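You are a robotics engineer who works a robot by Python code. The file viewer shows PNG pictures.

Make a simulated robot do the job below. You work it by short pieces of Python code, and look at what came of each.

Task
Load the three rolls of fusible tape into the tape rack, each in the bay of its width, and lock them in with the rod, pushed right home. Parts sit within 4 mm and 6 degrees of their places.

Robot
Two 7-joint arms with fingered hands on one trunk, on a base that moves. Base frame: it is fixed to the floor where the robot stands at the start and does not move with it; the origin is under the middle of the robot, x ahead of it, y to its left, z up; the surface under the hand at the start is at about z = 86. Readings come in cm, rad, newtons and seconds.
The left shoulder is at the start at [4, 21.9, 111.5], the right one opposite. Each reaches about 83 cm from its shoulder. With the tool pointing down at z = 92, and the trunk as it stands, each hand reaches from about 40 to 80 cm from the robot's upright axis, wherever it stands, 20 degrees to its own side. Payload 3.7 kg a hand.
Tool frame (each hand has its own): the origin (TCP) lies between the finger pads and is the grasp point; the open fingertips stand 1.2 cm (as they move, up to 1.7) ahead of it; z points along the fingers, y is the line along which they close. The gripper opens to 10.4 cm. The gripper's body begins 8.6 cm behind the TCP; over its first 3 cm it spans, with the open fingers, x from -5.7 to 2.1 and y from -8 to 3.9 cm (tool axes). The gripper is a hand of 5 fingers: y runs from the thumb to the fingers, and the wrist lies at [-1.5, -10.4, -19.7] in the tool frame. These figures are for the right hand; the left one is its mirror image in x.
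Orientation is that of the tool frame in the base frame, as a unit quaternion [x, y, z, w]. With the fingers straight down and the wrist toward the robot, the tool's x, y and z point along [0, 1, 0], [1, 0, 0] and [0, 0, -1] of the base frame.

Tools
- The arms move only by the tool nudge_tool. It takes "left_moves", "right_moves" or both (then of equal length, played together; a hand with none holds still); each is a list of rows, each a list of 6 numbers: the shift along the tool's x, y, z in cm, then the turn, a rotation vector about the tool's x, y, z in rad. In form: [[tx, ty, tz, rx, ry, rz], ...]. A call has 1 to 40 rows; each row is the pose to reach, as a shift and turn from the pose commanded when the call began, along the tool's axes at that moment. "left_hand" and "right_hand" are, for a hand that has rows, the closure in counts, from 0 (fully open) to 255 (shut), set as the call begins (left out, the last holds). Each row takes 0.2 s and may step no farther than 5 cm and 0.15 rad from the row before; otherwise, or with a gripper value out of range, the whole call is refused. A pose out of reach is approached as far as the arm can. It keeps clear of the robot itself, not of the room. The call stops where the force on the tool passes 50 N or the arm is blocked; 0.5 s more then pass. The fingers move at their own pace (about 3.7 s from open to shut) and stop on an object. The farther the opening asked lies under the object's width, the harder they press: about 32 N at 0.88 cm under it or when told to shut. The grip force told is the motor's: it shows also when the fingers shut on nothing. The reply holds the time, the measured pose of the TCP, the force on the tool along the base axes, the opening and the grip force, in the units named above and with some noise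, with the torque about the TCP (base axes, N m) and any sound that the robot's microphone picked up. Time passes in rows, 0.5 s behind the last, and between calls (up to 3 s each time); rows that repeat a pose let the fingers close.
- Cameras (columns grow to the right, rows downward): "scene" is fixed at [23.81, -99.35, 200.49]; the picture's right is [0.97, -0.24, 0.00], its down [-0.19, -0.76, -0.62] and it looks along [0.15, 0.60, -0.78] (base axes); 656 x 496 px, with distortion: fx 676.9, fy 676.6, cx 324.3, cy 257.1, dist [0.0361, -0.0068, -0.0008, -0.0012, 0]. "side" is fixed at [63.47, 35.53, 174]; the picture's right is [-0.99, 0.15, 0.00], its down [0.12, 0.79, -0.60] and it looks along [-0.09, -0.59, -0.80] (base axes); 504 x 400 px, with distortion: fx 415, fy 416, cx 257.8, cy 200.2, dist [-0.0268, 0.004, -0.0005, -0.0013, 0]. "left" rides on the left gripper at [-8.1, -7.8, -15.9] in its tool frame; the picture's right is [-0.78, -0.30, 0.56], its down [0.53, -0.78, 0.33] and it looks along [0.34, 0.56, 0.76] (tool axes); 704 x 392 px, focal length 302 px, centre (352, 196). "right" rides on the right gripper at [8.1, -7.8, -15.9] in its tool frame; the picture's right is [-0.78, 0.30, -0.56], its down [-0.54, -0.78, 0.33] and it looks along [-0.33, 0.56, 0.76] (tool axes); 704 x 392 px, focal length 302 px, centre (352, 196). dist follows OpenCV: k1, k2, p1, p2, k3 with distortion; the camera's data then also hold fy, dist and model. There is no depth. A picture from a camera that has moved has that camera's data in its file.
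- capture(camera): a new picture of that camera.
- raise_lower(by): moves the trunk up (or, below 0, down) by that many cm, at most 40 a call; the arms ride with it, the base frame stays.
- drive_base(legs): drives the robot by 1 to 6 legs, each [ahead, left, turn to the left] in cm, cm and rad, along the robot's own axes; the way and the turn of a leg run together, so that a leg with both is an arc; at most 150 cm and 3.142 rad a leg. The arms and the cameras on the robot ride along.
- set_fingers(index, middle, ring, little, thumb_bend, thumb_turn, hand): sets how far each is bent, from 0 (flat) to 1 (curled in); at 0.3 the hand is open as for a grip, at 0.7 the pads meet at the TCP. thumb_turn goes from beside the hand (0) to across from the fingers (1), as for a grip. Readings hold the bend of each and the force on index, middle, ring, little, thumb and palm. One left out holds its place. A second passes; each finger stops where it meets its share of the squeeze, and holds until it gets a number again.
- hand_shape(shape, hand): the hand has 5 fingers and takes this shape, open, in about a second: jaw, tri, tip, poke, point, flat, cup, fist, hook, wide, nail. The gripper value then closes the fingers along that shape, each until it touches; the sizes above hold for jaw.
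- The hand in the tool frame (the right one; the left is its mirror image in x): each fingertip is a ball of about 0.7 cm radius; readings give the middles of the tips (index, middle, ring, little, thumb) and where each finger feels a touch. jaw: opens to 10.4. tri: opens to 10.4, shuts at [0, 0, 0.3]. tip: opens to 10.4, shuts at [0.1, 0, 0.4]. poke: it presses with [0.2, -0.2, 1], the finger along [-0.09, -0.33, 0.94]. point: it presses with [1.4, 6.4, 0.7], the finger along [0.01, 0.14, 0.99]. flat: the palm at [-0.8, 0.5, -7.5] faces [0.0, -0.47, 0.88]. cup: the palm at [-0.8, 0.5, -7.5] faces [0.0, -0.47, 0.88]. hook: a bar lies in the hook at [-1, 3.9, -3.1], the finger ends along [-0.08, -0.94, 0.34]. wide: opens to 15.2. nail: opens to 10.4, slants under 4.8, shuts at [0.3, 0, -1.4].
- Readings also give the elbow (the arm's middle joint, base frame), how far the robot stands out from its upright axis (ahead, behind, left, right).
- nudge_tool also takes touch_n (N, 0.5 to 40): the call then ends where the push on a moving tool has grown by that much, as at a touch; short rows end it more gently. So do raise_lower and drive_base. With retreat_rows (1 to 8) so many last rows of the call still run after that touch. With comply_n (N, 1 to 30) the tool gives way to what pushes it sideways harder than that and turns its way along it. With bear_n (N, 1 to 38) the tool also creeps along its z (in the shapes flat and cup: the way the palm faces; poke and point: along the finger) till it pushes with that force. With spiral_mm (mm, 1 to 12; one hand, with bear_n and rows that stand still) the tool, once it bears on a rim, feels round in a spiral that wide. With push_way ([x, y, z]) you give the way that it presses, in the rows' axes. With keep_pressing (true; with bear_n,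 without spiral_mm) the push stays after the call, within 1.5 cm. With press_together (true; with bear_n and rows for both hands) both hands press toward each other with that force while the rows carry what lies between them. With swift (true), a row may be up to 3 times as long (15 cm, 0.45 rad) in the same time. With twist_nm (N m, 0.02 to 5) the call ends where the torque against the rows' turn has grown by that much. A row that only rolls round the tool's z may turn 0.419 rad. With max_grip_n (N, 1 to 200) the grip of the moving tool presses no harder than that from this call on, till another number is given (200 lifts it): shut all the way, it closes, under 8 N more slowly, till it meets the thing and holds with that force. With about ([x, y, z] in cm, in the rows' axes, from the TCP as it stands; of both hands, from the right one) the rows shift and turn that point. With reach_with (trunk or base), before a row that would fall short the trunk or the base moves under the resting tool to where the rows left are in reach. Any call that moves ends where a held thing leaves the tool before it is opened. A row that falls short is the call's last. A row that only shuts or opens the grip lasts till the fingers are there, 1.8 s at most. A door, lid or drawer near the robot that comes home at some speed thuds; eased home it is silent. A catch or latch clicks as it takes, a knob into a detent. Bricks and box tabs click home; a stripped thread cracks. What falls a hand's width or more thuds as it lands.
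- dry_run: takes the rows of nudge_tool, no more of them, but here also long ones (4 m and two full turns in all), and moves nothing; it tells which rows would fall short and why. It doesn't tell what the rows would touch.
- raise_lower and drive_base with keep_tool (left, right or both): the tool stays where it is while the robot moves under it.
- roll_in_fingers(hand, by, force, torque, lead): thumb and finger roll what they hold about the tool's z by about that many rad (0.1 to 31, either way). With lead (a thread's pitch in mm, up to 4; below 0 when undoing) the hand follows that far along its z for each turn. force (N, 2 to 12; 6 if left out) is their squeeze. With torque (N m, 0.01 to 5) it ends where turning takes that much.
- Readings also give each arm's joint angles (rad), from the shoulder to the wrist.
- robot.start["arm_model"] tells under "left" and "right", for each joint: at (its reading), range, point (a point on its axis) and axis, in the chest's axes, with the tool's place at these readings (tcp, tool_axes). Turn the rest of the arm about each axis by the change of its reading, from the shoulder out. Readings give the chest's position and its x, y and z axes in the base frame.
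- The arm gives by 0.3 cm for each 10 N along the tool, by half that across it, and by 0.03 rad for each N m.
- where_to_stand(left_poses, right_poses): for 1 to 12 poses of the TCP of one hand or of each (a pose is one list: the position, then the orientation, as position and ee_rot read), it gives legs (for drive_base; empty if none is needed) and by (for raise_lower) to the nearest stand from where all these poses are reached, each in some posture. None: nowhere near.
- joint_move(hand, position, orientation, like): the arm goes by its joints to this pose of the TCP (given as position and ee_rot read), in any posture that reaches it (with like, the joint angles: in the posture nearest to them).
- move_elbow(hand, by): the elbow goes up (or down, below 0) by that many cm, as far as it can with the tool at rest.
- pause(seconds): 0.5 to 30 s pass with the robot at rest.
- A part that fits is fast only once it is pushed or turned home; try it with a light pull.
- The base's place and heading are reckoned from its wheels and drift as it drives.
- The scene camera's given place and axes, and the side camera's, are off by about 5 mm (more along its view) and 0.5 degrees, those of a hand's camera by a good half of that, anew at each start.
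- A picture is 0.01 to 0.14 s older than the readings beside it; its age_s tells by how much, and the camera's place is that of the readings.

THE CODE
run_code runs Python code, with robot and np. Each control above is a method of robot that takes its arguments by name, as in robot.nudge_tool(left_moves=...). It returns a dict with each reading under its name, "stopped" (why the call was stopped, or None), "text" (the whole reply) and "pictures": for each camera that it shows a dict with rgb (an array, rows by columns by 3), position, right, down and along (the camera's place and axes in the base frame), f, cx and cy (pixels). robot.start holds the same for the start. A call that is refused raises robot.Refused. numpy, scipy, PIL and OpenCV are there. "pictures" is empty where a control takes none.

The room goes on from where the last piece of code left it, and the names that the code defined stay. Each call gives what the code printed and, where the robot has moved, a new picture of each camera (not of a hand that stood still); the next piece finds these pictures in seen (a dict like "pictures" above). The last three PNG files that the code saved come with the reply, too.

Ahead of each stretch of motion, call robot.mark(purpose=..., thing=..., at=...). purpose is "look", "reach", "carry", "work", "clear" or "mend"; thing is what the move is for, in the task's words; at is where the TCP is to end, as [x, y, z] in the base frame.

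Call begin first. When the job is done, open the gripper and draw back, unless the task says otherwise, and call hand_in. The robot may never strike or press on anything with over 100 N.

Request:
begin()

```text
The code runs in /workdir/runs/start0.
t: 0.0
left_position: [42.45, -3.78, 116.55]
left_ee_rot: [0.706, 0.708, -0.001, -0.001]
left_wrist_force: [0.1, 0.1, 0.6]
left_moment: [-0.03, 0.02, 0.01]
left_gripper_width: 10.36
left_finger_force: 0.0
left_shape: jaw
left_bend: [0.3, 0.3, 0.3, 0.3, 0.3, 0.97]
left_finger forces: [0.1, 0.1, 0.0, 0.0, 0.1, 0.0]
left_fingertips: [[-0.6, 5.72, 0.33], [1.07, 5.8, 0.32], [2.79, 5.93, -0.03], [4.35, 5.78, -1.88], [0.04, -5.93, 0.21]]
left_joint angles: [1.957, 0.145, -1.162, 1.651, 1.325, -1.948, 1.407]
left_elbow: [32.95, 24.5, 124.03]
right_position: [34.73, -34.94, 120.61]
right_ee_rot: [0.707, 0.707, 0.0, -0.001]
right_wrist_force: [-0.8, -0.6, 0.8]
right_moment: [0.03, 0.02, -0.03]
right_gripper_width: 10.35
right_finger_force: 0.1
right_shape: jaw
right_bend: [0.3, 0.3, 0.3, 0.3, 0.3, 0.97]
right_finger forces: [0.0, 0.0, 0.0, 0.0, 0.0, 0.0]
right_fingertips: [[0.58, 5.79, 0.37], [-1.12, 5.87, 0.45], [-2.79, 5.87, 0.03], [-4.31, 5.73, -1.92], [-0.02, -5.89, 0.25]]
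right_joint angles: [0.161, 1.99, 0.616, 1.929, -1.196, 1.525, -2.569]
right_elbow: [3.46, -50.35, 125.31]
trunk travel left (down, up): [-35.2, 11.9]
robot x, y, heading: [-0.04, 0.12, 0.003]
stands out: [50.1, 37.3, 30.8, 58.3]
chest position: [0.13, -0.27, 111.41]
chest axes: [[1.0, 0.0, -0.001], [0.0, 1.0, 0.0019], [0.001, -0.0019, 1.0]]
at 0 s; pictures: scene, right, left, side
```

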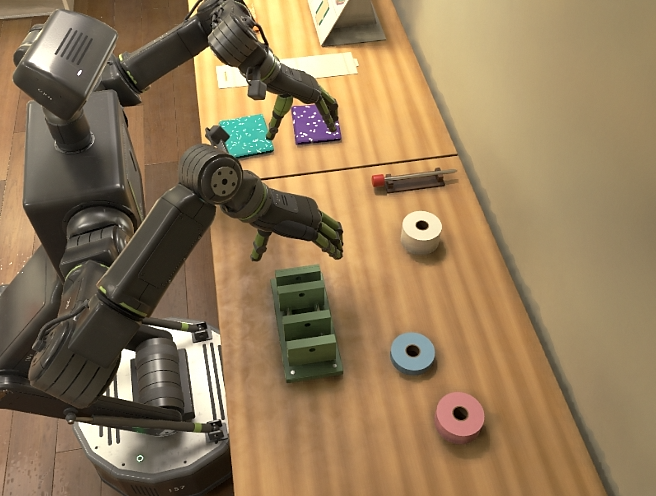

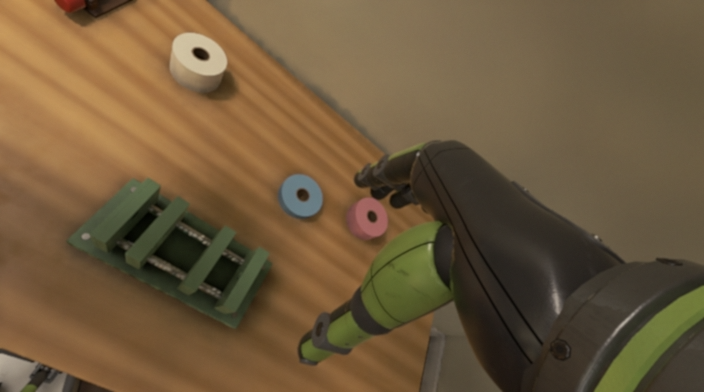

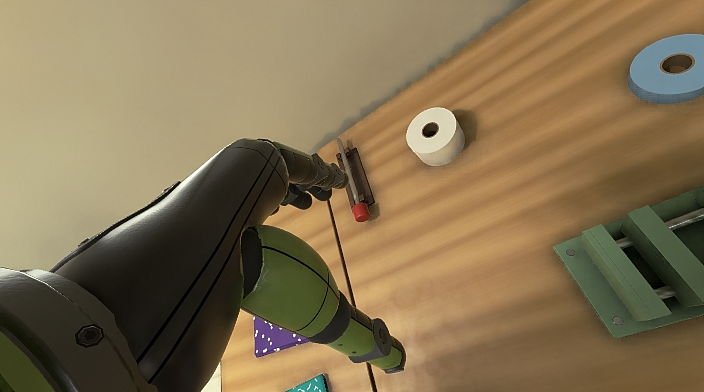

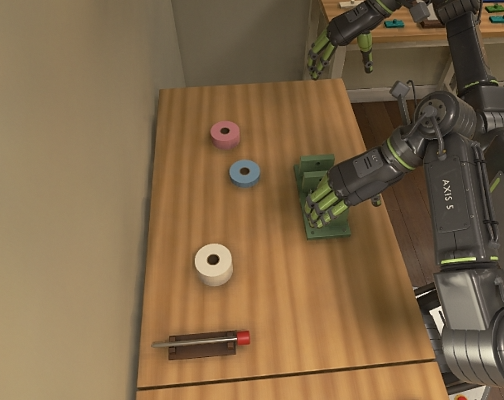

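```python
import cv2, numpy as np
from PIL import Image
S=robot.start
print(S.keys())
P0=S['pictures']
for k,p in P0.items():
    print(k,{a:(b if a!='rgb' else b.shape) for a,b in p.items()})
print(S['arm_model'])
def crop(p,x0,y0,x1,y1,s,name,grid=True):
    im=p['rgb'][y0:y1,x0:x1]
    im=cv2.resize(im,None,fx=s,fy=s,interpolation=cv2.INTER_CUBIC).copy()
    if grid:
        st=10 if (x1-x0)<200 else 20
        for x in range((x0+st-1)//st*st,x1,st):
            X=int((x-x0+0.5)*s); cv2.line(im,(X,0),(X,8),(255,255,0),1); cv2.putText(im,str(x),(X-12,20),cv2.FONT_HERSHEY_SIMPLEX,0.38,(255,255,0),1)
        for y in range((y0+st-1)//st*st,y1,st):
            Y=int((y-y0+0.5)*s); cv2.line(im,(0,Y),(8,Y),(255,255,0),1); cv2.putText(im,str(y),(10,Y+4),cv2.FONT_HERSHEY_SIMPLEX,0.38,(255,255,0),1)
    Image.fromarray(im).save(name)
    return im
crop(P0['scene'],255,250,365,395,7,'a.png')
crop(P0['right'],55,165,285,340,5,'b.png')
crop(P0['left'],540,170,704,350,6,'c.png');
```

```text
dict_keys(['stopped', 'text', 't', 'left_position', 'left_ee_rot', 'left_wrist_force', 'left_moment', 'left_gripper_width', 'left_finger_force', 'left_shape', 'left_bend', 'left_finger forces', 'left_fingertips', 'left_joint angles', 'left_elbow', 'right_position', 'right_ee_rot', 'right_wrist_force', 'right_moment', 'right_gripper_width', 'right_finger_force', 'right_shape', 'right_bend', 'right_finger forces', 'right_fingertips', 'right_joint angles', 'right_elbow', 'trunk travel left (down, up)', 'robot x, y, heading', 'stands out', 'chest position', 'chest axes', 'pictures', 'arm_model'])
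scene {'position': array([ 23.81, -99.35, 200.49]), 'right': array([ 0.9716, -0.2366,  0.    ]), 'down': array([-0.1851, -0.7603, -0.6227]), 'along': array([ 0.1473,  0.605 , -0.7825]), 'f': 676.9, 'cx': 324.3, 'cy': 257.1, 'fy': 676.6, 'dist': array([ 0.0361, -0.0068, -0.0008, -0.0012,  0.    ]), 'model': 'radial', 'age_s': 0.067, 'rgb': (496, 656, 3)}
right {'position': array([ 27.06, -26.74, 136.5 ]), 'right': array([ 0.2969, -0.778 ,  0.5538]), 'down': array([-0.7777, -0.5336, -0.3326]), 'along': array([ 0.5542, -0.3319, -0.7634]), 'f': 301.7, 'cx': 352.0, 'cy': 196.0, 'age_s': 0.04, 'rgb': (392, 704, 3)}
left {'position': array([ 34.86, -11.89, 132.28]), 'right': array([-0.2964, -0.7759, -0.557 ]), 'down': array([-0.7769,  0.5351, -0.3319]), 'along': array([ 0.5556,  0.3343, -0.7613]), 'f': 301.7, 'cx': 352.0, 'cy': 196.0, 'age_s': 0.045, 'rgb': (392, 704, 3)}
side {'position': array([ 63.47,  35.53, 174.  ]), 'right': array([-0.9887,  0.1498,  0.    ]), 'down': array([ 0.1203,  0.7944, -0.5953]), 'along': array([-0.0892, -0.5886, -0.8035]), 'f': 415.0, 'cx': 257.8, 'cy': 200.2, 'fy': 416.0, 'dist': array([-0.0268,  0.004 , -0.0005, -0.0013,  0.    ]), 'model': 'radial', 'age_s': 0.097, 'rgb': (400, 504, 3)}
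{'left': {'at': [1.95599, 0.14434, -1.16309, 1.65038, 1.3254, -1.94761, 1.40726], 'range': [[-1.15192, 2.96706], [-0.40143, 2.56563], [-2.56563, 2.56563], [0.03491, 2.51327], [-2.86234, 2.86234], [-2.00713, 2.00713], [-3.00197, 3.00197]], 'point': [[3.89, 15.27, 0.03], [3.9, 22.12, 0.02], [12.62, 23.5, 3.57], [32.92, 24.89, 12.67], [33.81, 16.45, 17.11], [31.82, -1.8, 24.83], [35.13, -1.81, 20.44]], 'axis': [[0.0, -1.0, 0.0019], [-0.3766, 0.0017, 0.9264], [-0.9168, -0.1445, -0.3724], [0.3985, -0.3939, -0.8282], [0.0999, 0.9163, -0.3877], [-0.7876, -0.1653, -0.5936], [-0.6022, 0.0019, 0.7984]], 'slides': [False, False, False, False, False, False, False], 'tcp': [42.27, -3.35, 5.12], 'tool_axes': [[-0.0008, 1.0, -0.003], [1.0, 0.0008, 0.0004], [0.0004, -0.003, -1.0]]}, 'right': {'at': [0.16092, 1.99002, 0.61593, 1.92876, -1.1952, 1.52577, -2.5693], 'range': [[-1.15192, 2.96706], [-0.40143, 2.56563], [-2.56563, 2.56563], [0.03491, 2.51327], [-2.86234, 2.86234], [-2.00713, 2.00713], [-3.00197, 3.00197]], 'point': [[3.89, -14.85, 0.09], [3.89, -21.71, 0.1], [3.27, -30.39, 3.94], [3.26, -50.18, 14.2], [10.18, -46.66, 19.81], [24.07, -35.88, 29.15], [27.39, -35.9, 24.77]], 'axis': [[0.0, -1.0, 0.0019], [-0.9869, -0.0003, -0.1611], [-0.0656, -0.9127, 0.4034], [-0.6903, 0.3334, 0.6421], [0.6978, 0.5412, 0.4692], [-0.431, 0.8405, -0.3284], [0.6029, -0.0026, -0.7978]], 'slides': [False, False, False, False, False, False, False], 'tcp': [34.54, -34.44, 9.44], 'tool_axes': [[0.0013, 1.0, -0.0023], [1.0, -0.0013, 0.0014], [0.0014, -0.0023, -1.0]]}}
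at 0 s; pictures: a.png, b.png, c.png
```

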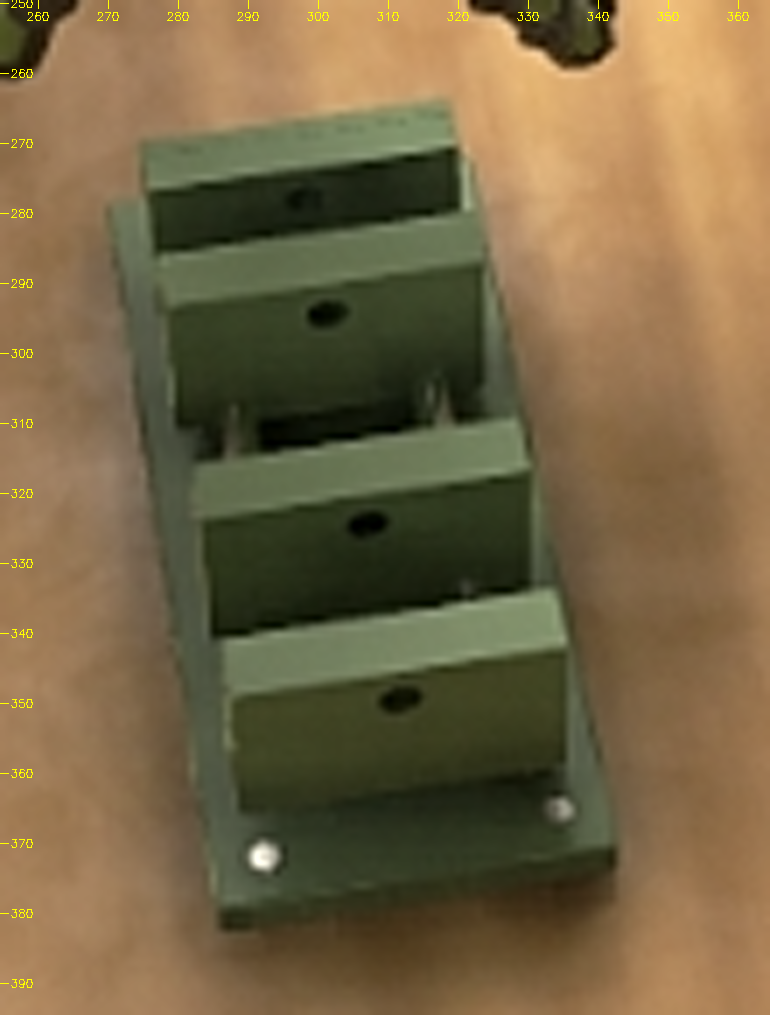

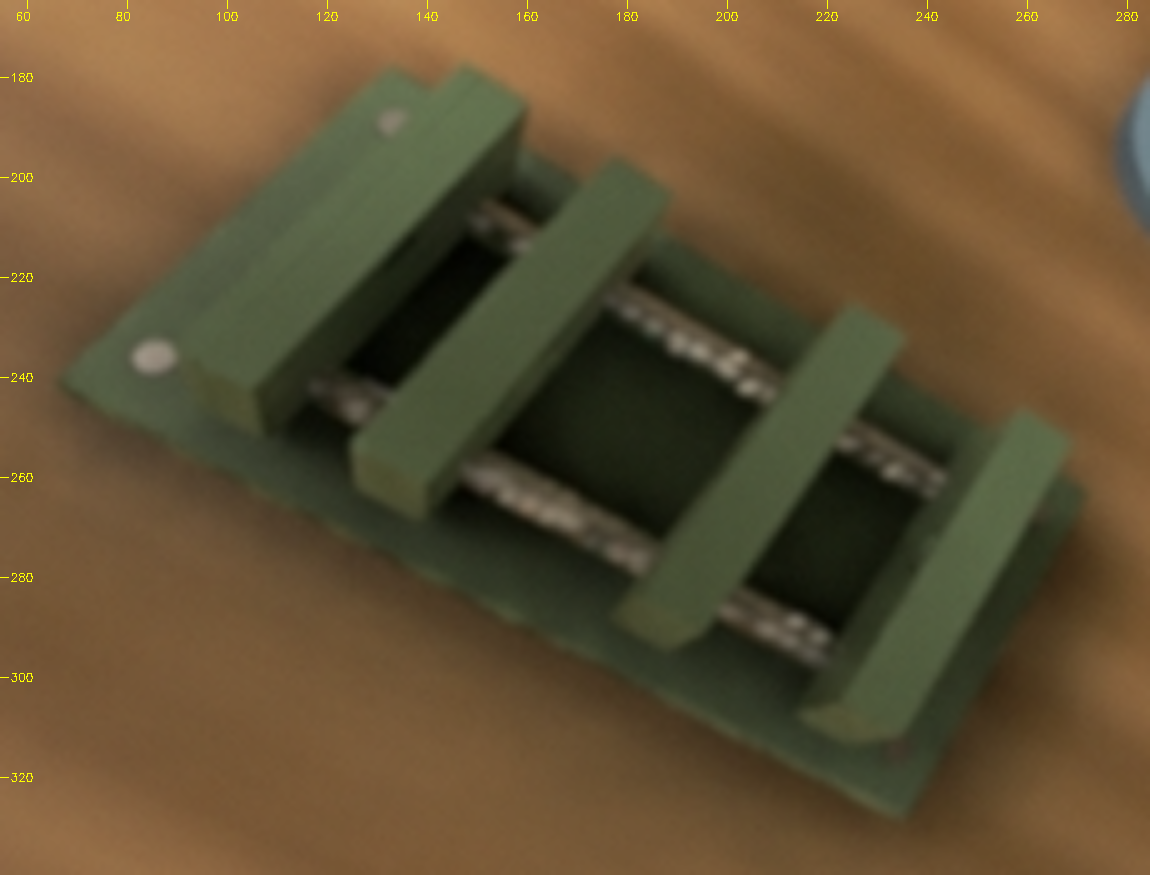

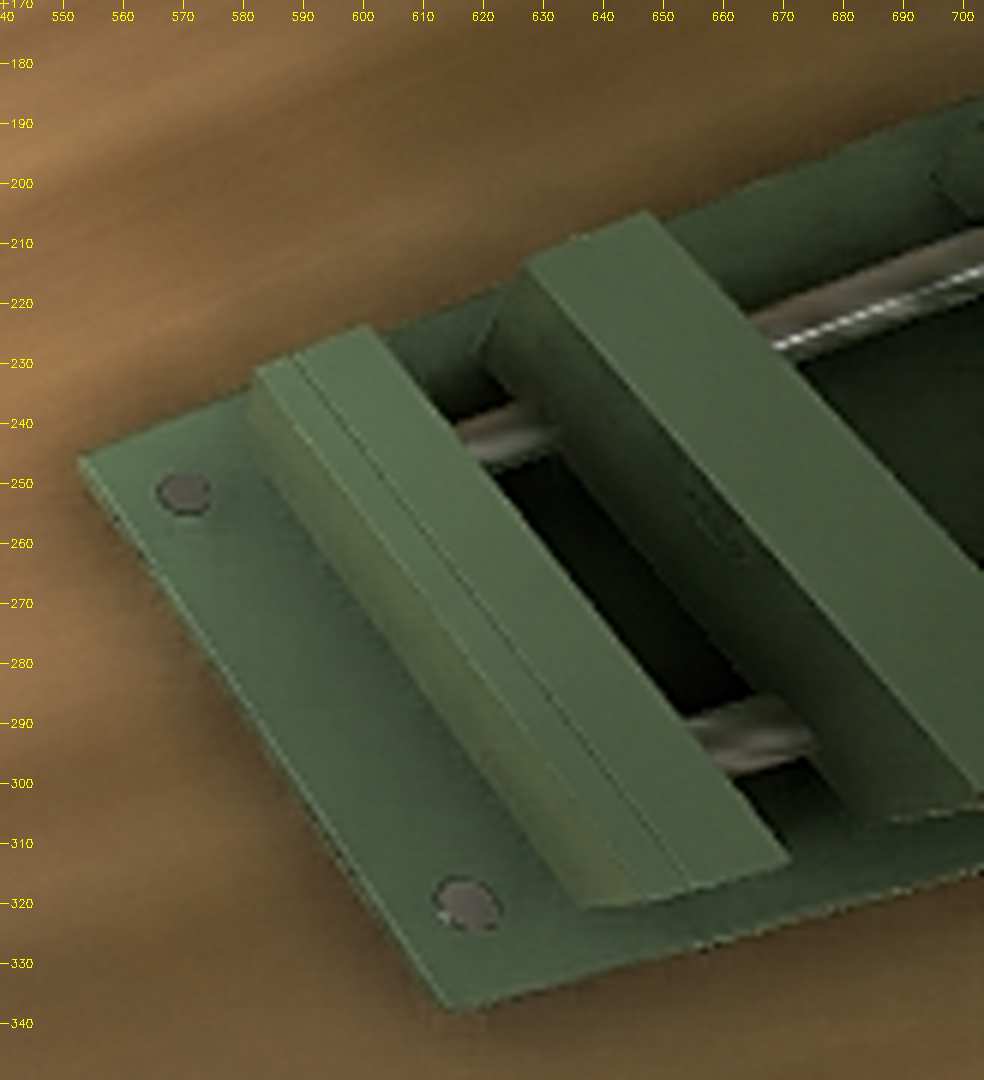

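```python
def cap(cam,n=6):
    ps=[robot.capture(camera=cam)['pictures'][cam] for i in range(n)]
    p=dict(ps[-1]); p['rgb']=np.mean([q['rgb'].astype(float) for q in ps],0).round().astype(np.uint8)
    for k in ['position','right','down','along']:
        p[k]=np.mean([q[k] for q in ps],0)
    return p
r=robot.capture(camera='scene'); print(r['text'])
A={c:cap(c,4) for c in ['scene','side','left','right']}
r=robot.capture(camera='scene'); print(r['text'])
crop(A['scene'],360,155,470,265,8,'a.png')
crop(A['side'],140,230,270,370,7,'b.png')
crop(A['left'],320,95,490,235,6,'c.png');
```

```text
taken
taken
at 0 s; pictures: a.png, b.png, c.png
```

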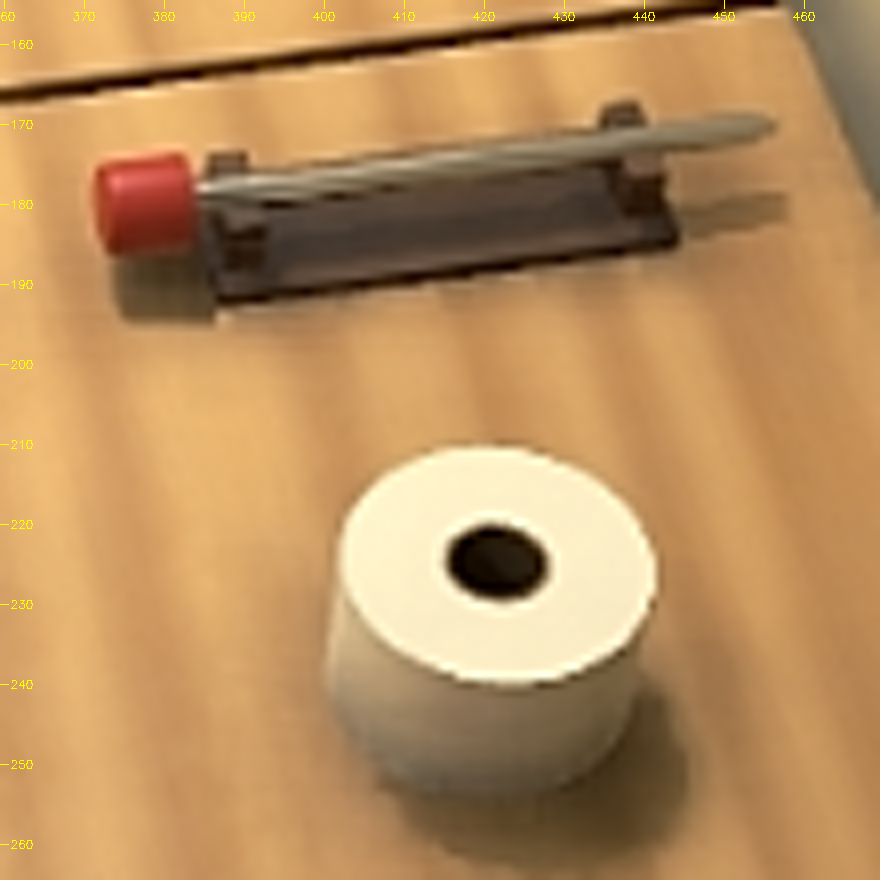

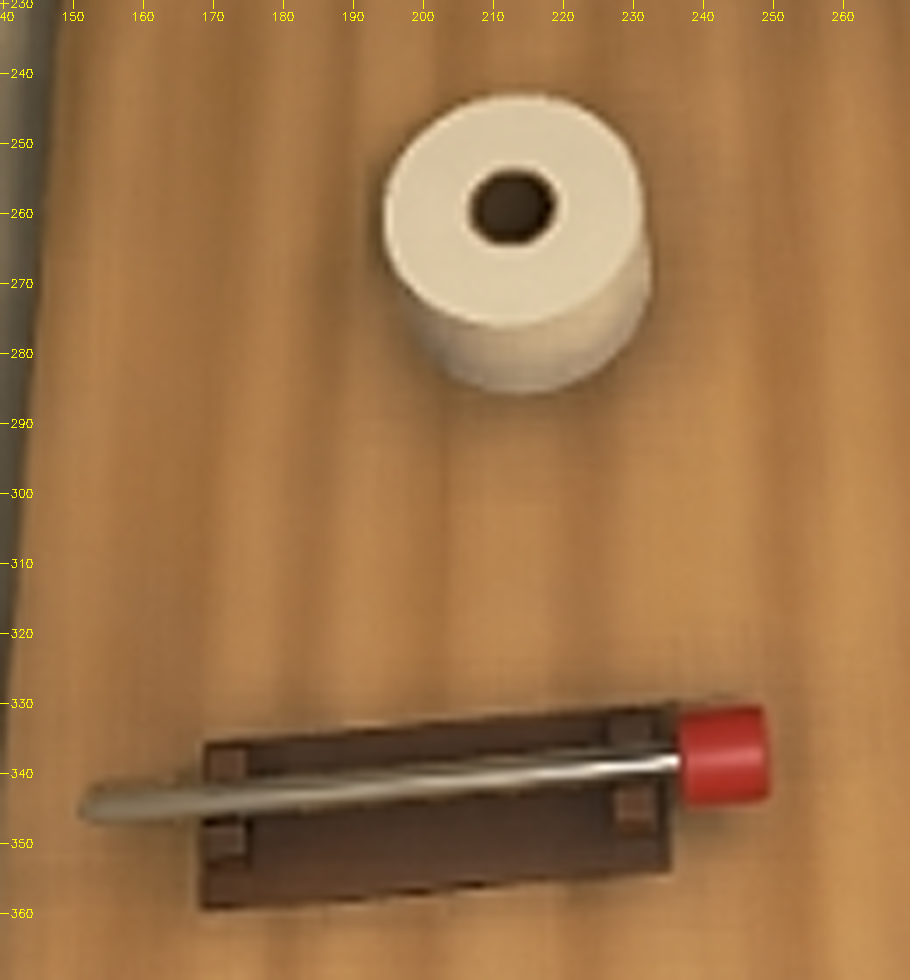

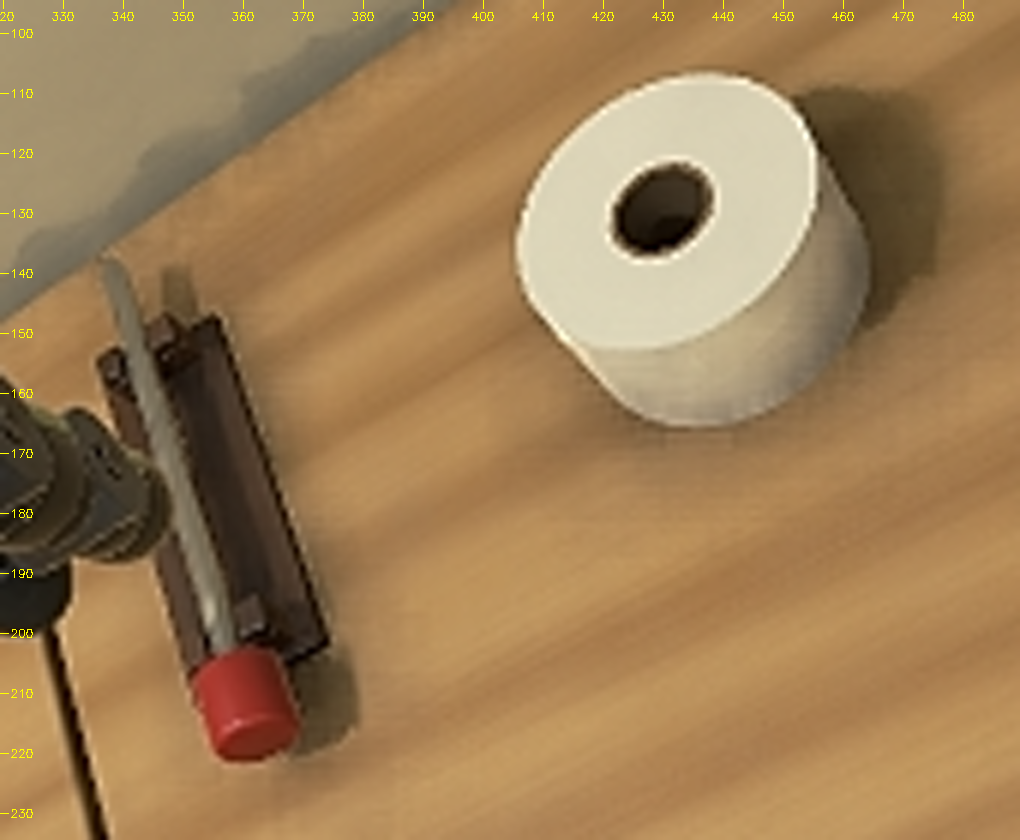

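```python
crop(A['scene'],375,320,500,455,7,'a.png')
crop(A['side'],200,110,365,250,6,'b.png')
crop(A['right'],150,20,400,250,4,'c.png');
```

```text
at 0 s; pictures: a.png, b.png, c.png
```

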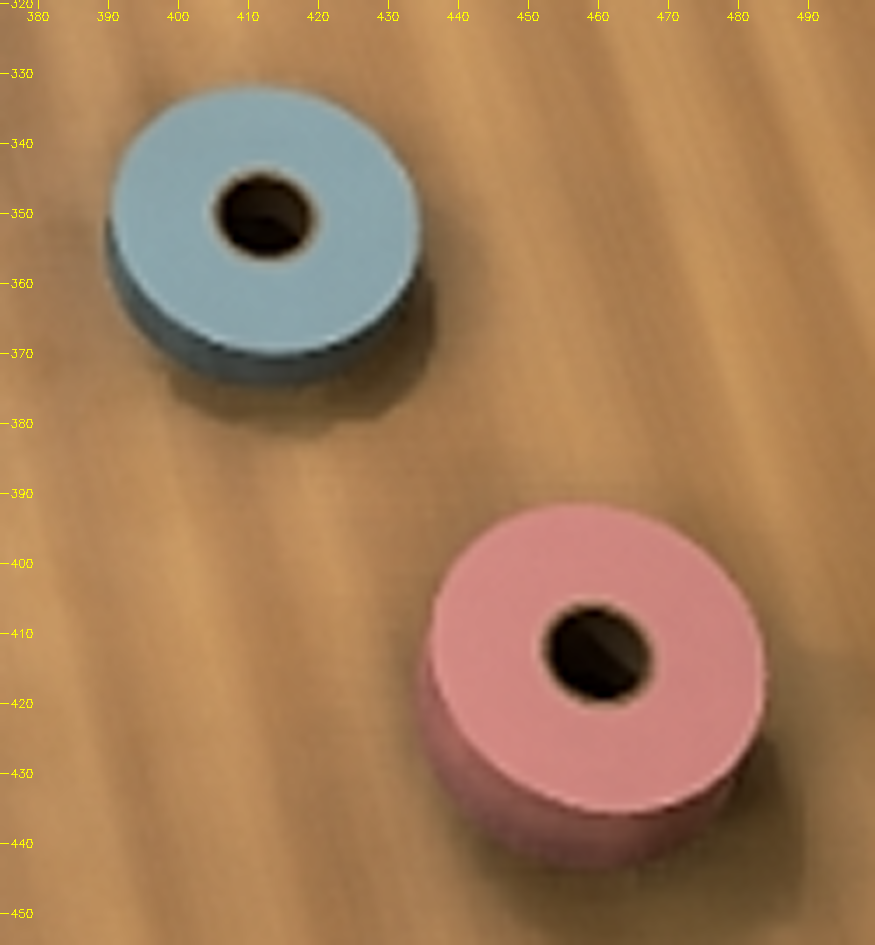

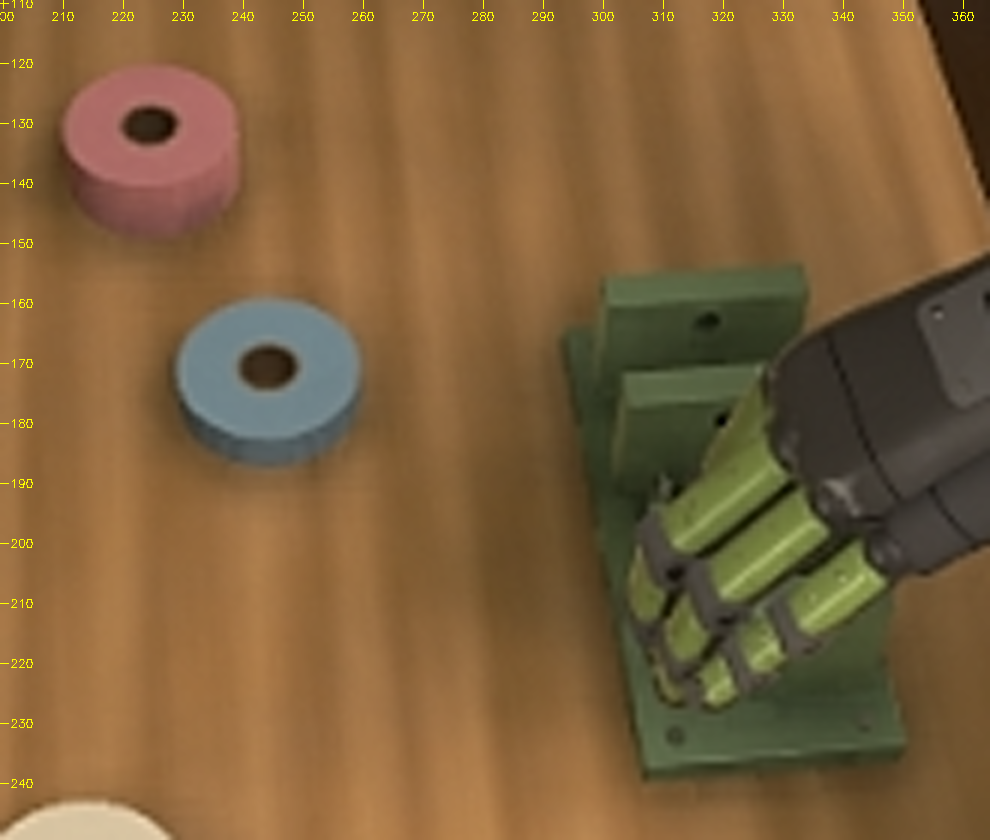

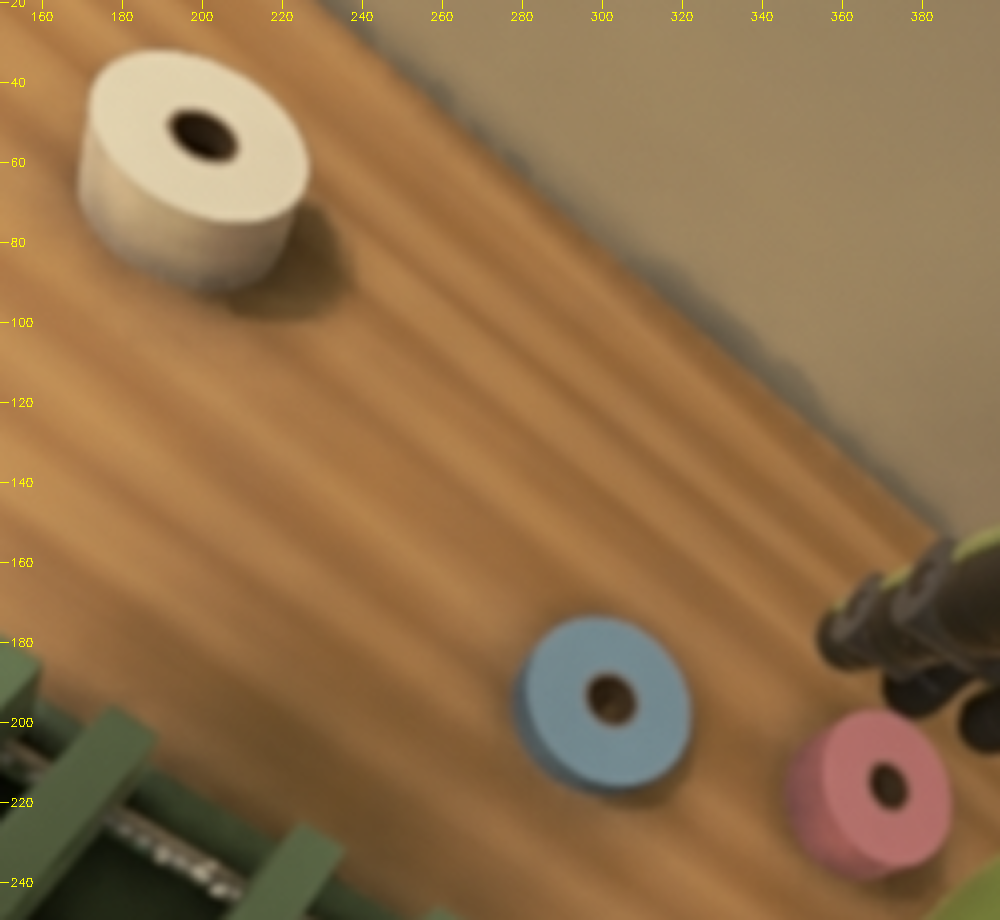

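```python
from scipy.spatial.transform import Rotation as Rot
from scipy.optimize import least_squares
np.set_printoptions(precision=3,suppress=True,linewidth=160)
def camR(p):
    M=np.array([p['right'],p['down'],p['along']]).T
    u,s,v=np.linalg.svd(M); return u@v
def proj(p,X,d=None):
    X=np.atleast_2d(X).astype(float); R=camR(p); c=np.array(p['position'],float)
    if d is not None:
        c=c+R@d[:3]; R=R@Rot.from_rotvec(d[3:6]).as_matrix()
    q=(X-c)@R; x=q[:,0]/q[:,2]; y=q[:,1]/q[:,2]
    if 'dist' in p:
        k1,k2,p1,p2,k3=p['dist']; r2=x*x+y*y; g=1+k1*r2+k2*r2**2+k3*r2**3
        x,y=x*g+2*p1*x*y+p2*(r2+2*x*x), y*g+p1*(r2+2*y*y)+2*p2*x*y
    return np.stack([p['f']*x+p['cx'],p.get('fy',p['f'])*y+p['cy']],1)
def ray(p,uv,d=None):
    R=camR(p); c=np.array(p['position'],float)
    if d is not None:
        c=c+R@d[:3]; R=R@Rot.from_rotvec(d[3:6]).as_matrix()
    K=np.array([[p['f'],0,p['cx']],[0,p.get('fy',p['f']),p['cy']],[0,0,1]])
    n=cv2.undistortPoints(np.array([[uv]],float),K,np.array(p.get('dist',np.zeros(5))))[0,0]
    v=R@np.array([n[0],n[1],1]); return c,v/np.linalg.norm(v)
def onz(p,uv,z,d=None):
    c,v=ray(p,uv,d); return c+v*(z-c[2])/v[2]
def tri(rs):
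    Aa=sum(np.eye(3)-np.outer(v,v) for c,v in rs); b=sum((np.eye(3)-np.outer(v,v))@c for c,v in rs)
    X=np.linalg.solve(Aa,b); return X,[np.linalg.norm(np.cross(X-c,v)) for c,v in rs]
obs=[]
def add(cam,o,s,d):
    for k,v in d.items(): obs.append((cam,k,np.array(o)+np.array(v)/s))
# ('w',i,sx,sy) wall top corner
add('scene',(255,250),7,{('w',3,-1,1):(141,143),('w',3,1,1):(449,99),('w',3,-1,-1):(147,192),('w',3,1,-1):(459,147),
('w',2,-1,1):(157,255),('w',2,1,1):(478,210),('w',2,-1,-1):(165,307),('w',2,1,-1):(488,261),
('w',1,-1,1):(193,466),('w',1,1,1):(519,419),('w',1,-1,-1):(200,519),('w',1,1,-1):(531,470),
('w',0,-1,1):(222,640),('w',0,1,1):(555,589),('w',0,-1,-1):(230,695),('w',0,1,-1):(567,644),
('wb',0,-1,-1):(240,811),('wb',0,1,-1):(566,763),
('h',0,-1):(400,699),('h',1,-1):(367,523),('h',2,-1):(326,314),('h',3,-1):(303,199),
('s',-1,-1):(263,856),('s',1,-1):(560,809),('b',-1,-1):(220,908),('b',1,-1):(615,846),('bb',-1,-1):(222,930),('bb',1,-1):(615,866),('b',-1,1):(107,203)})
add('right',(55,165),5,{('w',3,1,1):(465,62),('w',3,1,-1):(528,104),('w',3,-1,-1):(252,392),('w',3,-1,1):(186,355),
('w',2,1,1):(617,155),('w',2,1,-1):(675,194),('w',2,-1,-1):(425,487),('w',2,-1,1):(352,447),
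('w',1,1,1):(853,302),('w',1,1,-1):(908,337),('w',1,-1,-1):(695,635),('w',1,-1,1):(630,597),
('w',0,1,1):(1024,406),('w',0,1,-1):(1072,440),('w',0,-1,-1):(895,737),('w',0,-1,1):(835,705),
('s',-1,1):(153,356),('s',1,1):(392,121),('s',-1,-1):(898,748),('b',-1,1):(60,380),('b',1,1):(392,65),('b',1,-1):(1087,490),('b',-1,-1):(902,818)})
add('left',(540,170),6,{('w',3,1,1):(256,371),('w',3,1,-1):(366,323),('w',3,-1,-1):(791,859),('w',3,-1,1):(652,899),('w',2,1,1):(524,262),('w',2,1,-1):(648,209),
('s',1,1):(184,494),('s',-1,1):(467,904),('b',1,1):(79,459),('b',-1,1):(452,1011)})
add('side',(200,110),6,{('w',0,1,-1):(606,278),('w',0,-1,-1):(802,265),('w',0,1,1):(608,305),('w',0,-1,1):(808,292),('w',1,1,-1):(622,374),('w',1,1,1):(626,404),('h',0,1):(708,321),
('s',1,1):(675,735),('s',-1,1):(864,722),('b',1,1):(645,764),('b',-1,1):(904,744),('b',1,-1):(565,331),
('p','pink'):(150,125),('p','blue'):(268,367)})
add('scene',(375,320),7,{('p','blue'):(265,216),('p','pink'):(598,654)})
add('right',(150,20),4,{('p','white'):(203,136),('p','blue'):(611,699),('p','pink'):(888,786)})
add('scene',(360,155),8,{('p','white'):(497,563),('p','tip'):(776,125),('p','knob'):(145,204)})
add('side',(140,230),7,{('p','white'):(512,208),('p','tip'):(80,806),('p','knob'):(723,756)})
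add('left',(320,95),6,{('p','white'):(662,209),('p','tip'):(106,256),('p','knob'):(245,703)})
add('left',(0,0),1,{('p','blue'):(677.5,64.3)})
cams=['scene','side','left','right']; pn=['white','blue','pink','tip','knob']
names=['x0','y0','yaw','zt','zb','zw','zh','hw','bw','b0','b1','sx','s0','s1','w0b','w1a','w1b','w2a','w2b','w3a','w3b']
v0=[37,-43,0,86,87,93,91.5,4.5,5.5,-3,20,4,-1.5,18.5,1.8,5.5,7.3,12.5,14.3,16.5,18.3]
def rackpt(m,k):
    W=[(0,m['w0b']),(m['w1a'],m['w1b']),(m['w2a'],m['w2b']),(m['w3a'],m['w3b'])]
    t=k[0]
    if t in('w','wb'): l=[k[2]*m['hw'],W[k[1]][(k[3]+1)//2],m['zw'] if t=='w' else m['zb']]
    elif t=='h': l=[0,W[k[1]][(k[2]+1)//2],m['zh']]
    elif t=='s': l=[k[1]*m['sx'],m['s0'] if k[2]<0 else m['s1'],m['zb']+0.1]
    else: l=[k[1]*m['bw'],m['b0'] if k[2]<0 else m['b1'],m['zb'] if t=='b' else m['zt']]
    return r2w(m,l)
def r2w(m,l):
    l=np.array(l,float); c,s=np.cos(m['yaw']),np.sin(m['yaw'])
    return np.stack([m['x0']+c*l[...,0]-s*l[...,1],m['y0']+s*l[...,0]+c*l[...,1],l[...,2]],-1)
def unpack(x):
    m=dict(zip(names,x[:len(names)])); i=len(names)
    D={c:x[i+6*j:i+6*j+6] for j,c in enumerate(cams)}; i+=24
    Pp={n:x[i+3*j:i+3*j+3] for j,n in enumerate(pn)}
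    return m,D,Pp
sig={'scene':np.array([.35,.35,.6,.006,.006,.006]),'side':np.array([.35,.35,.6,.006,.006,.006]),'left':np.array([.2,.2,.3,.004,.004,.004]),'right':np.array([.2,.2,.3,.004,.004,.004])}
def res(x):
    m,D,Pp=unpack(x); r=[]
    for c,k,uv in obs:
        X=Pp[k[1]] if k[0]=='p' else rackpt(m,k)
        r+=list((proj(A[c],X,D[c])[0]-uv)/0.5)
    for c in cams: r+=list(D[c]/sig[c])
    return np.array(r)
x0=np.array(v0+[0]*24+[65,-17,90,55,-45,88,60,-58,89,80,5,89,60,5,89],float)
sol=least_squares(res,x0,loss='soft_l1'); m,D,Pp=unpack(sol.x)
cov=np.linalg.inv(sol.jac.T@sol.jac); sd=np.sqrt(np.diag(cov))
for n,s_ in zip(names,sd): print(n,round(m[n],3),round(s_,3))
print(D);print(Pp); rr=res(sol.x); print(np.sqrt(np.mean(rr[:-24]**2))*.5, np.abs(rr).max())
```

```text
x0 36.685 0.221
y0 -36.08 0.198
yaw -0.063 0.003
zt 86.064 0.419
zb 87.397 0.379
zw 93.565 0.35
zh 92.159 0.368
hw 4.48 0.026
bw 5.405 0.038
b0 -2.638 0.073
b1 21.042 0.12
sx 3.984 0.034
s0 -1.45 0.073
s1 19.9 0.115
w0b 1.701 0.064
w1a 5.521 0.069
w1b 7.263 0.075
w2a 12.556 0.08
w2b 14.312 0.089
w3a 16.662 0.098
w3b 18.387 0.106
{'scene': array([-0.102,  0.146,  0.091,  0.002, -0.001, -0.002]), 'side': array([-0.041, -0.212, -0.226,  0.002,  0.001,  0.003]), 'left': array([ 0.072,  0.035,  0.26 , -0.006,  0.001, -0.004]), 'right': array([ 0.015, -0.095, -0.218, -0.005, -0.   , -0.   ])}
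{'white': array([ 66.675, -10.875,  90.919]), 'blue': array([ 55.787, -38.393,  87.942]), 'pink': array([ 59.579, -53.255,  89.382]), 'tip': array([81.127,  5.607, 88.471]), 'knob': array([62.278,  6.925, 88.319])}
0.37078912386223867 6.087185257618017
at 0 s; pictures: none, as the robot has not moved
```

```python
from scipy.ndimage import map_coordinates, gaussian_filter1d
def edge_find(p,uv,nrm,w=2.5,minmag=6):
    im=p['rgb'].astype(float); ts=np.arange(-w-1,w+1.01,0.1)
    pts=uv[None]+ts[:,None]*nrm[None]-0.5
    if pts.min()<0 or pts[:,0].max()>im.shape[1]-1 or pts[:,1].max()>im.shape[0]-1: return None
    pr=np.stack([map_coordinates(im[...,c],[pts[:,1],pts[:,0]],order=1) for c in range(3)],1)
    g=np.linalg.norm(gaussian_filter1d(pr,6,axis=0,order=1),axis=1)*10
    gi=g[10:-10]; i=np.argmax(gi)
    if i==0 or i==len(gi)-1 or gi[i]<minmag: return None
    return uv+ts[10+i]*nrm
def circ(c,ax,r,th):
    ax=np.array(ax,float); ax/=np.linalg.norm(ax); a=np.cross(ax,[0.1,0.9,0.3]) if abs(ax[1])<0.8 else np.cross(ax,[0,0,1.]); a/=np.linalg.norm(a); b=np.cross(ax,a)
    th=np.atleast_1d(th); return np.array(c)+r*(np.cos(th)[:,None]*a+np.sin(th)[:,None]*b)
def overlay(p,d,polys,box,s,name):
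    x0,y0,x1,y1=box; im=crop(p,x0,y0,x1,y1,s,name)
    for X in polys:
        uv=(proj(p,X,d)-[x0,y0])*s-0.5
        if len(uv)==1: cv2.circle(im,tuple(int(t) for t in uv[0]),3,(255,0,0),1)
        else: cv2.polylines(im,[(uv*16).astype(np.int32)],False,(255,0,0),1,cv2.LINE_AA,4)
    Image.fromarray(im).save(name); return im
rolls={n:dict(c=Pp[n].copy(),r=4.15) for n in ['white','blue','pink']}
views={'white':cams,'blue':cams,'pink':['scene','side','right']}
for n,q in rolls.items():
    x=np.r_[q['c'],q['r'],86.0]
    for it in range(3):
        E=[]
        for c in views[n]:
            for lev in (0,1):
                cc=np.r_[x[:2],x[2] if lev==0 else x[4]]
                for th in np.linspace(0,2*np.pi,48,endpoint=False):
                    X=circ(cc,[0,0,1],x[3],[th,th+.01])
                    if lev==1:
                        dv=(A[c]['position']-X[0])[:2]
                        if np.dot((X[0]-cc)[:2],dv)/x[3]/np.linalg.norm(dv)<0.4: continue
                    uv=proj(A[c],X,D[c]); t=uv[1]-uv[0]; t/=np.linalg.norm(t); nr=np.array([-t[1],t[0]])
                    e=edge_find(A[c],uv[0],nr,2 if it==0 else 1.5)
                    if e is not None: E.append((c,lev,th,e,nr))
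        f=lambda x:np.array([np.dot(proj(A[c],circ(np.r_[x[:2],x[2] if lev==0 else x[4]],[0,0,1],x[3],th),D[c])[0]-e,nr) for c,lev,th,e,nr in E])
        x=least_squares(f,x,loss='soft_l1',f_scale=.3).x
    print(n,x,'h',x[2]-x[4],len(E),np.std(f(x))); q.update(c=x[:3],r=x[3],z0=x[4])
# rails
for nm,a,b in [('+x rail',[(500,215),(700,345),(900,458)],[(490,438),(900,290)]),('-x rail',[(350,400),(560,512),(780,628)],[(740,738)])]:
    for z in (88,88.5,89,89.5):
        out=[]
        for cam,o,s,L in (('right',(55,165),5,a),('left',(540,170),6,b)):
            for u in L:
                X=onz(A[cam],np.array(o)+np.array(u)/s,z,D[cam]); out.append((X[0]-m['x0'])*np.cos(m['yaw'])+(X[1]-m['y0'])*np.sin(m['yaw']))
        print(nm,z,np.array(out))
# rod
for nm,u in dict(tip=(79,806),k0=(680,759),k1=(768,753),ka=(723,707),kb=(727,804),ra=(400,769),rb=(402,803)).items():
    print(nm,onz(A['side'],np.array((140,230))+np.array(u)/7,88.4,D['side']))
for nm,u in dict(a=(378,702),b=(422,696)).items(): print(nm,onz(A['scene'],np.array((255,250))+np.array(u)/7,92.16,D['scene']))
for nm,u in dict(a=(470,209),b=(555,207)).items(): print(nm,onz(A['side'],np.array((140,230))+np.array(u)/7,90.9,D['side']))
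```

```text
white [ 66.668 -10.868  90.935   4.203  86.014] h 4.920957565693598 255 0.28707086242659624
blue [ 55.843 -38.411  87.918   4.196  85.929] h 1.9896847166589282 241 0.1784279264840866
pink [ 59.575 -53.287  89.392   4.202  85.943] h 3.4492613824286025 190 0.3566340893120565
+x rail 88 [3.203 2.935 3.08  2.911 2.828]
+x rail 88.5 [3.065 2.799 2.943 2.841 2.759]
+x rail 89 [2.927 2.664 2.806 2.771 2.69 ]
+x rail 89.5 [2.789 2.529 2.67  2.701 2.621]
-x rail 88 [-2.795 -2.763 -2.697 -2.792]
-x rail 88.5 [-2.871 -2.84  -2.775 -2.797]
-x rail 89 [-2.948 -2.917 -2.852 -2.803]
-x rail 89.5 [-3.024 -2.994 -2.929 -2.808]
tip [81.137  5.578 88.4  ]
k0 [63.509  6.875 88.4  ]
k1 [60.908  7.098 88.4  ]
ka [62.044  5.522 88.4  ]
kb [62.309  8.402 88.4  ]
ra [71.731  5.908 88.4  ]
rb [71.741  6.918 88.4  ]
a [ 36.08  -36.076  92.16 ]
b [ 37.247 -36.171  92.16 ]
a [ 68.025 -11.022  90.9  ]
b [ 65.299 -10.674  90.9  ]
at 0 s; pictures: none, as the robot has not moved
```

```python
crop(A['scene'],190,115,360,275,6,'a.png')
crop(A['right'],285,125,560,392,4,'b.png')
crop(A['left'],200,125,420,385,4,'c.png');
```

```text
at 0 s; pictures: a.png, b.png, c.png
```

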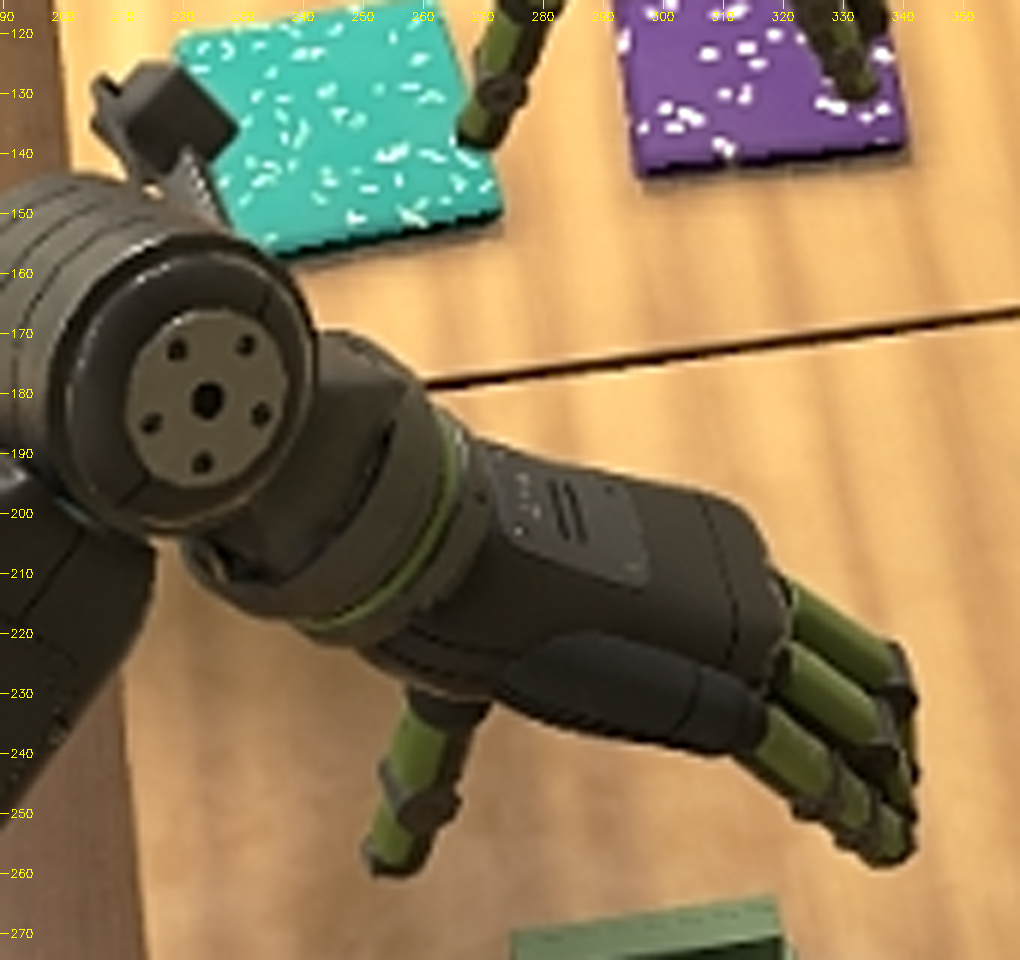

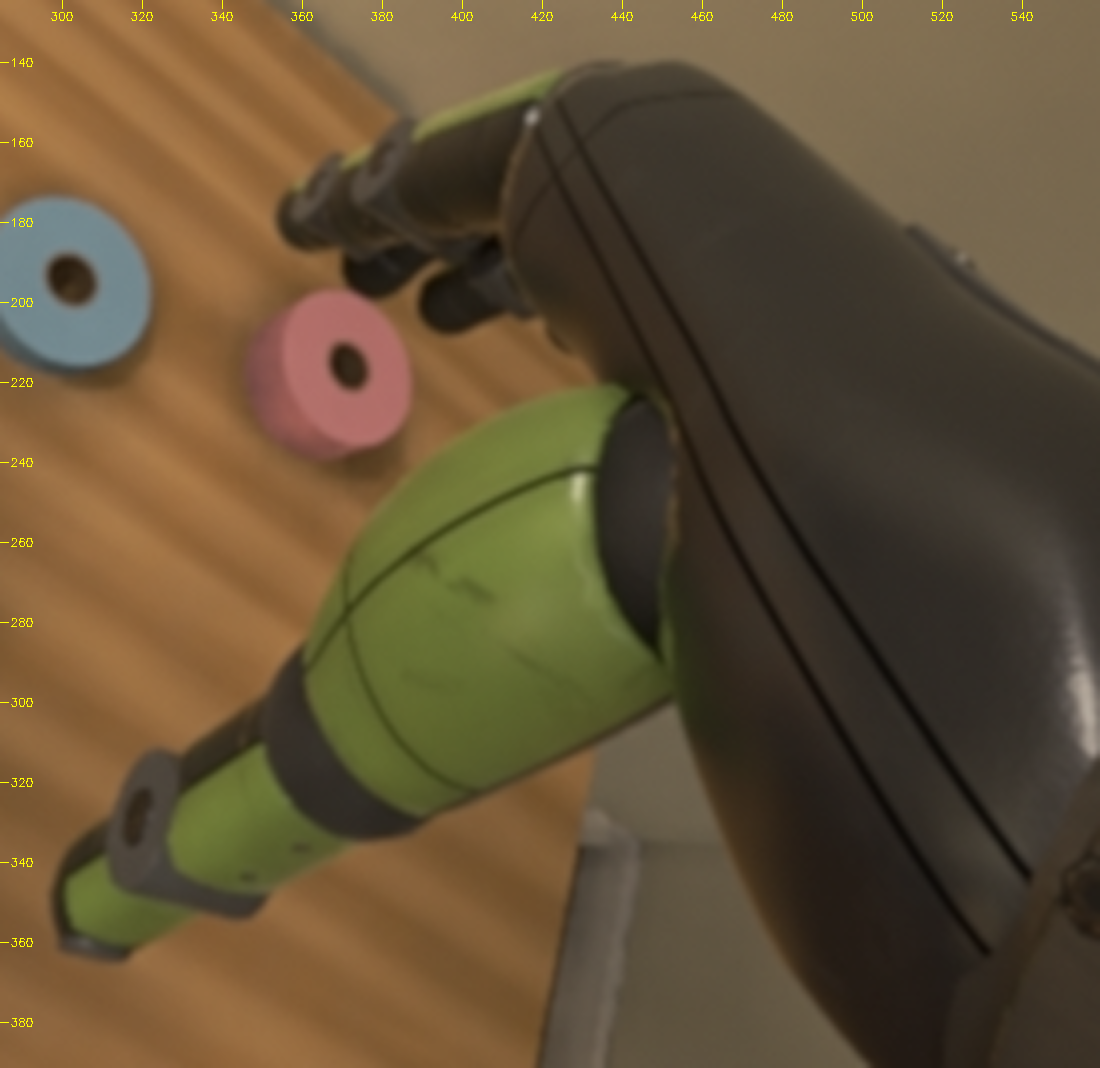

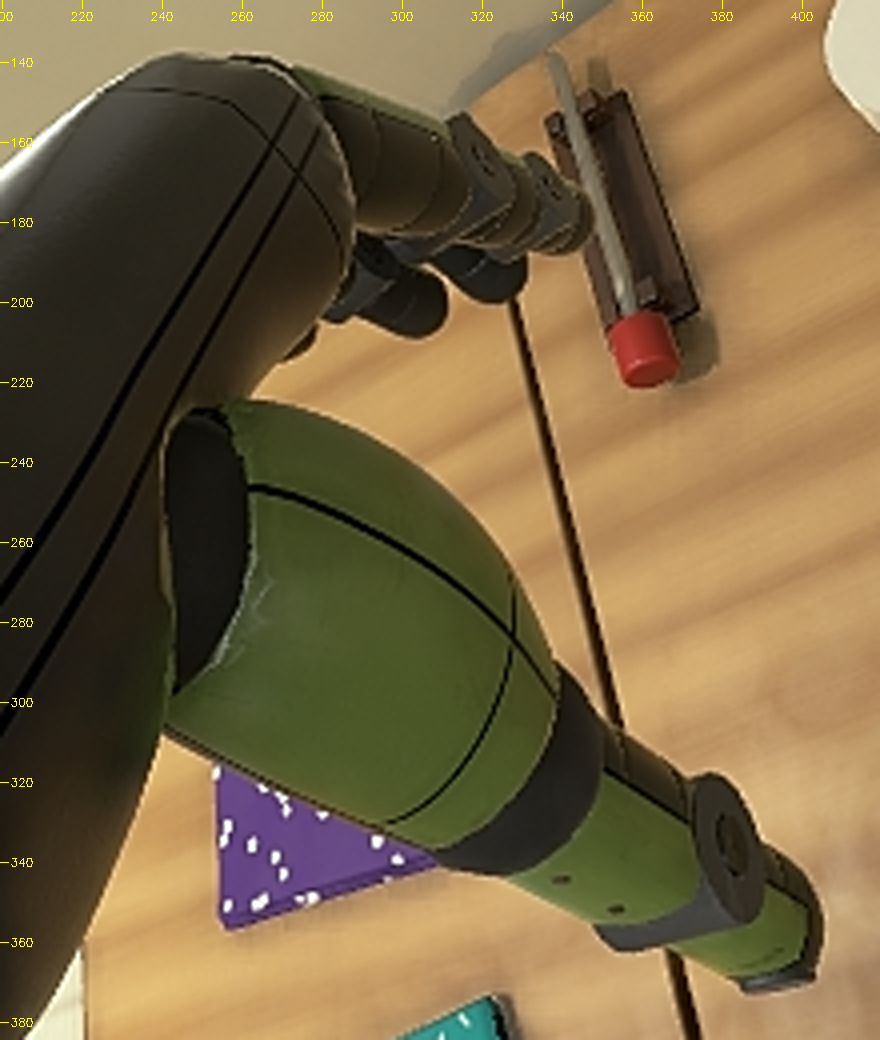

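```python
crop(A['scene'],200,0,350,150,7,'a.png')
crop(A['side'],295,0,425,110,8,'b.png')
crop(A['side'],295,75,465,240,6,'c.png');
```

```text
at 0 s; pictures: a.png, b.png, c.png
```

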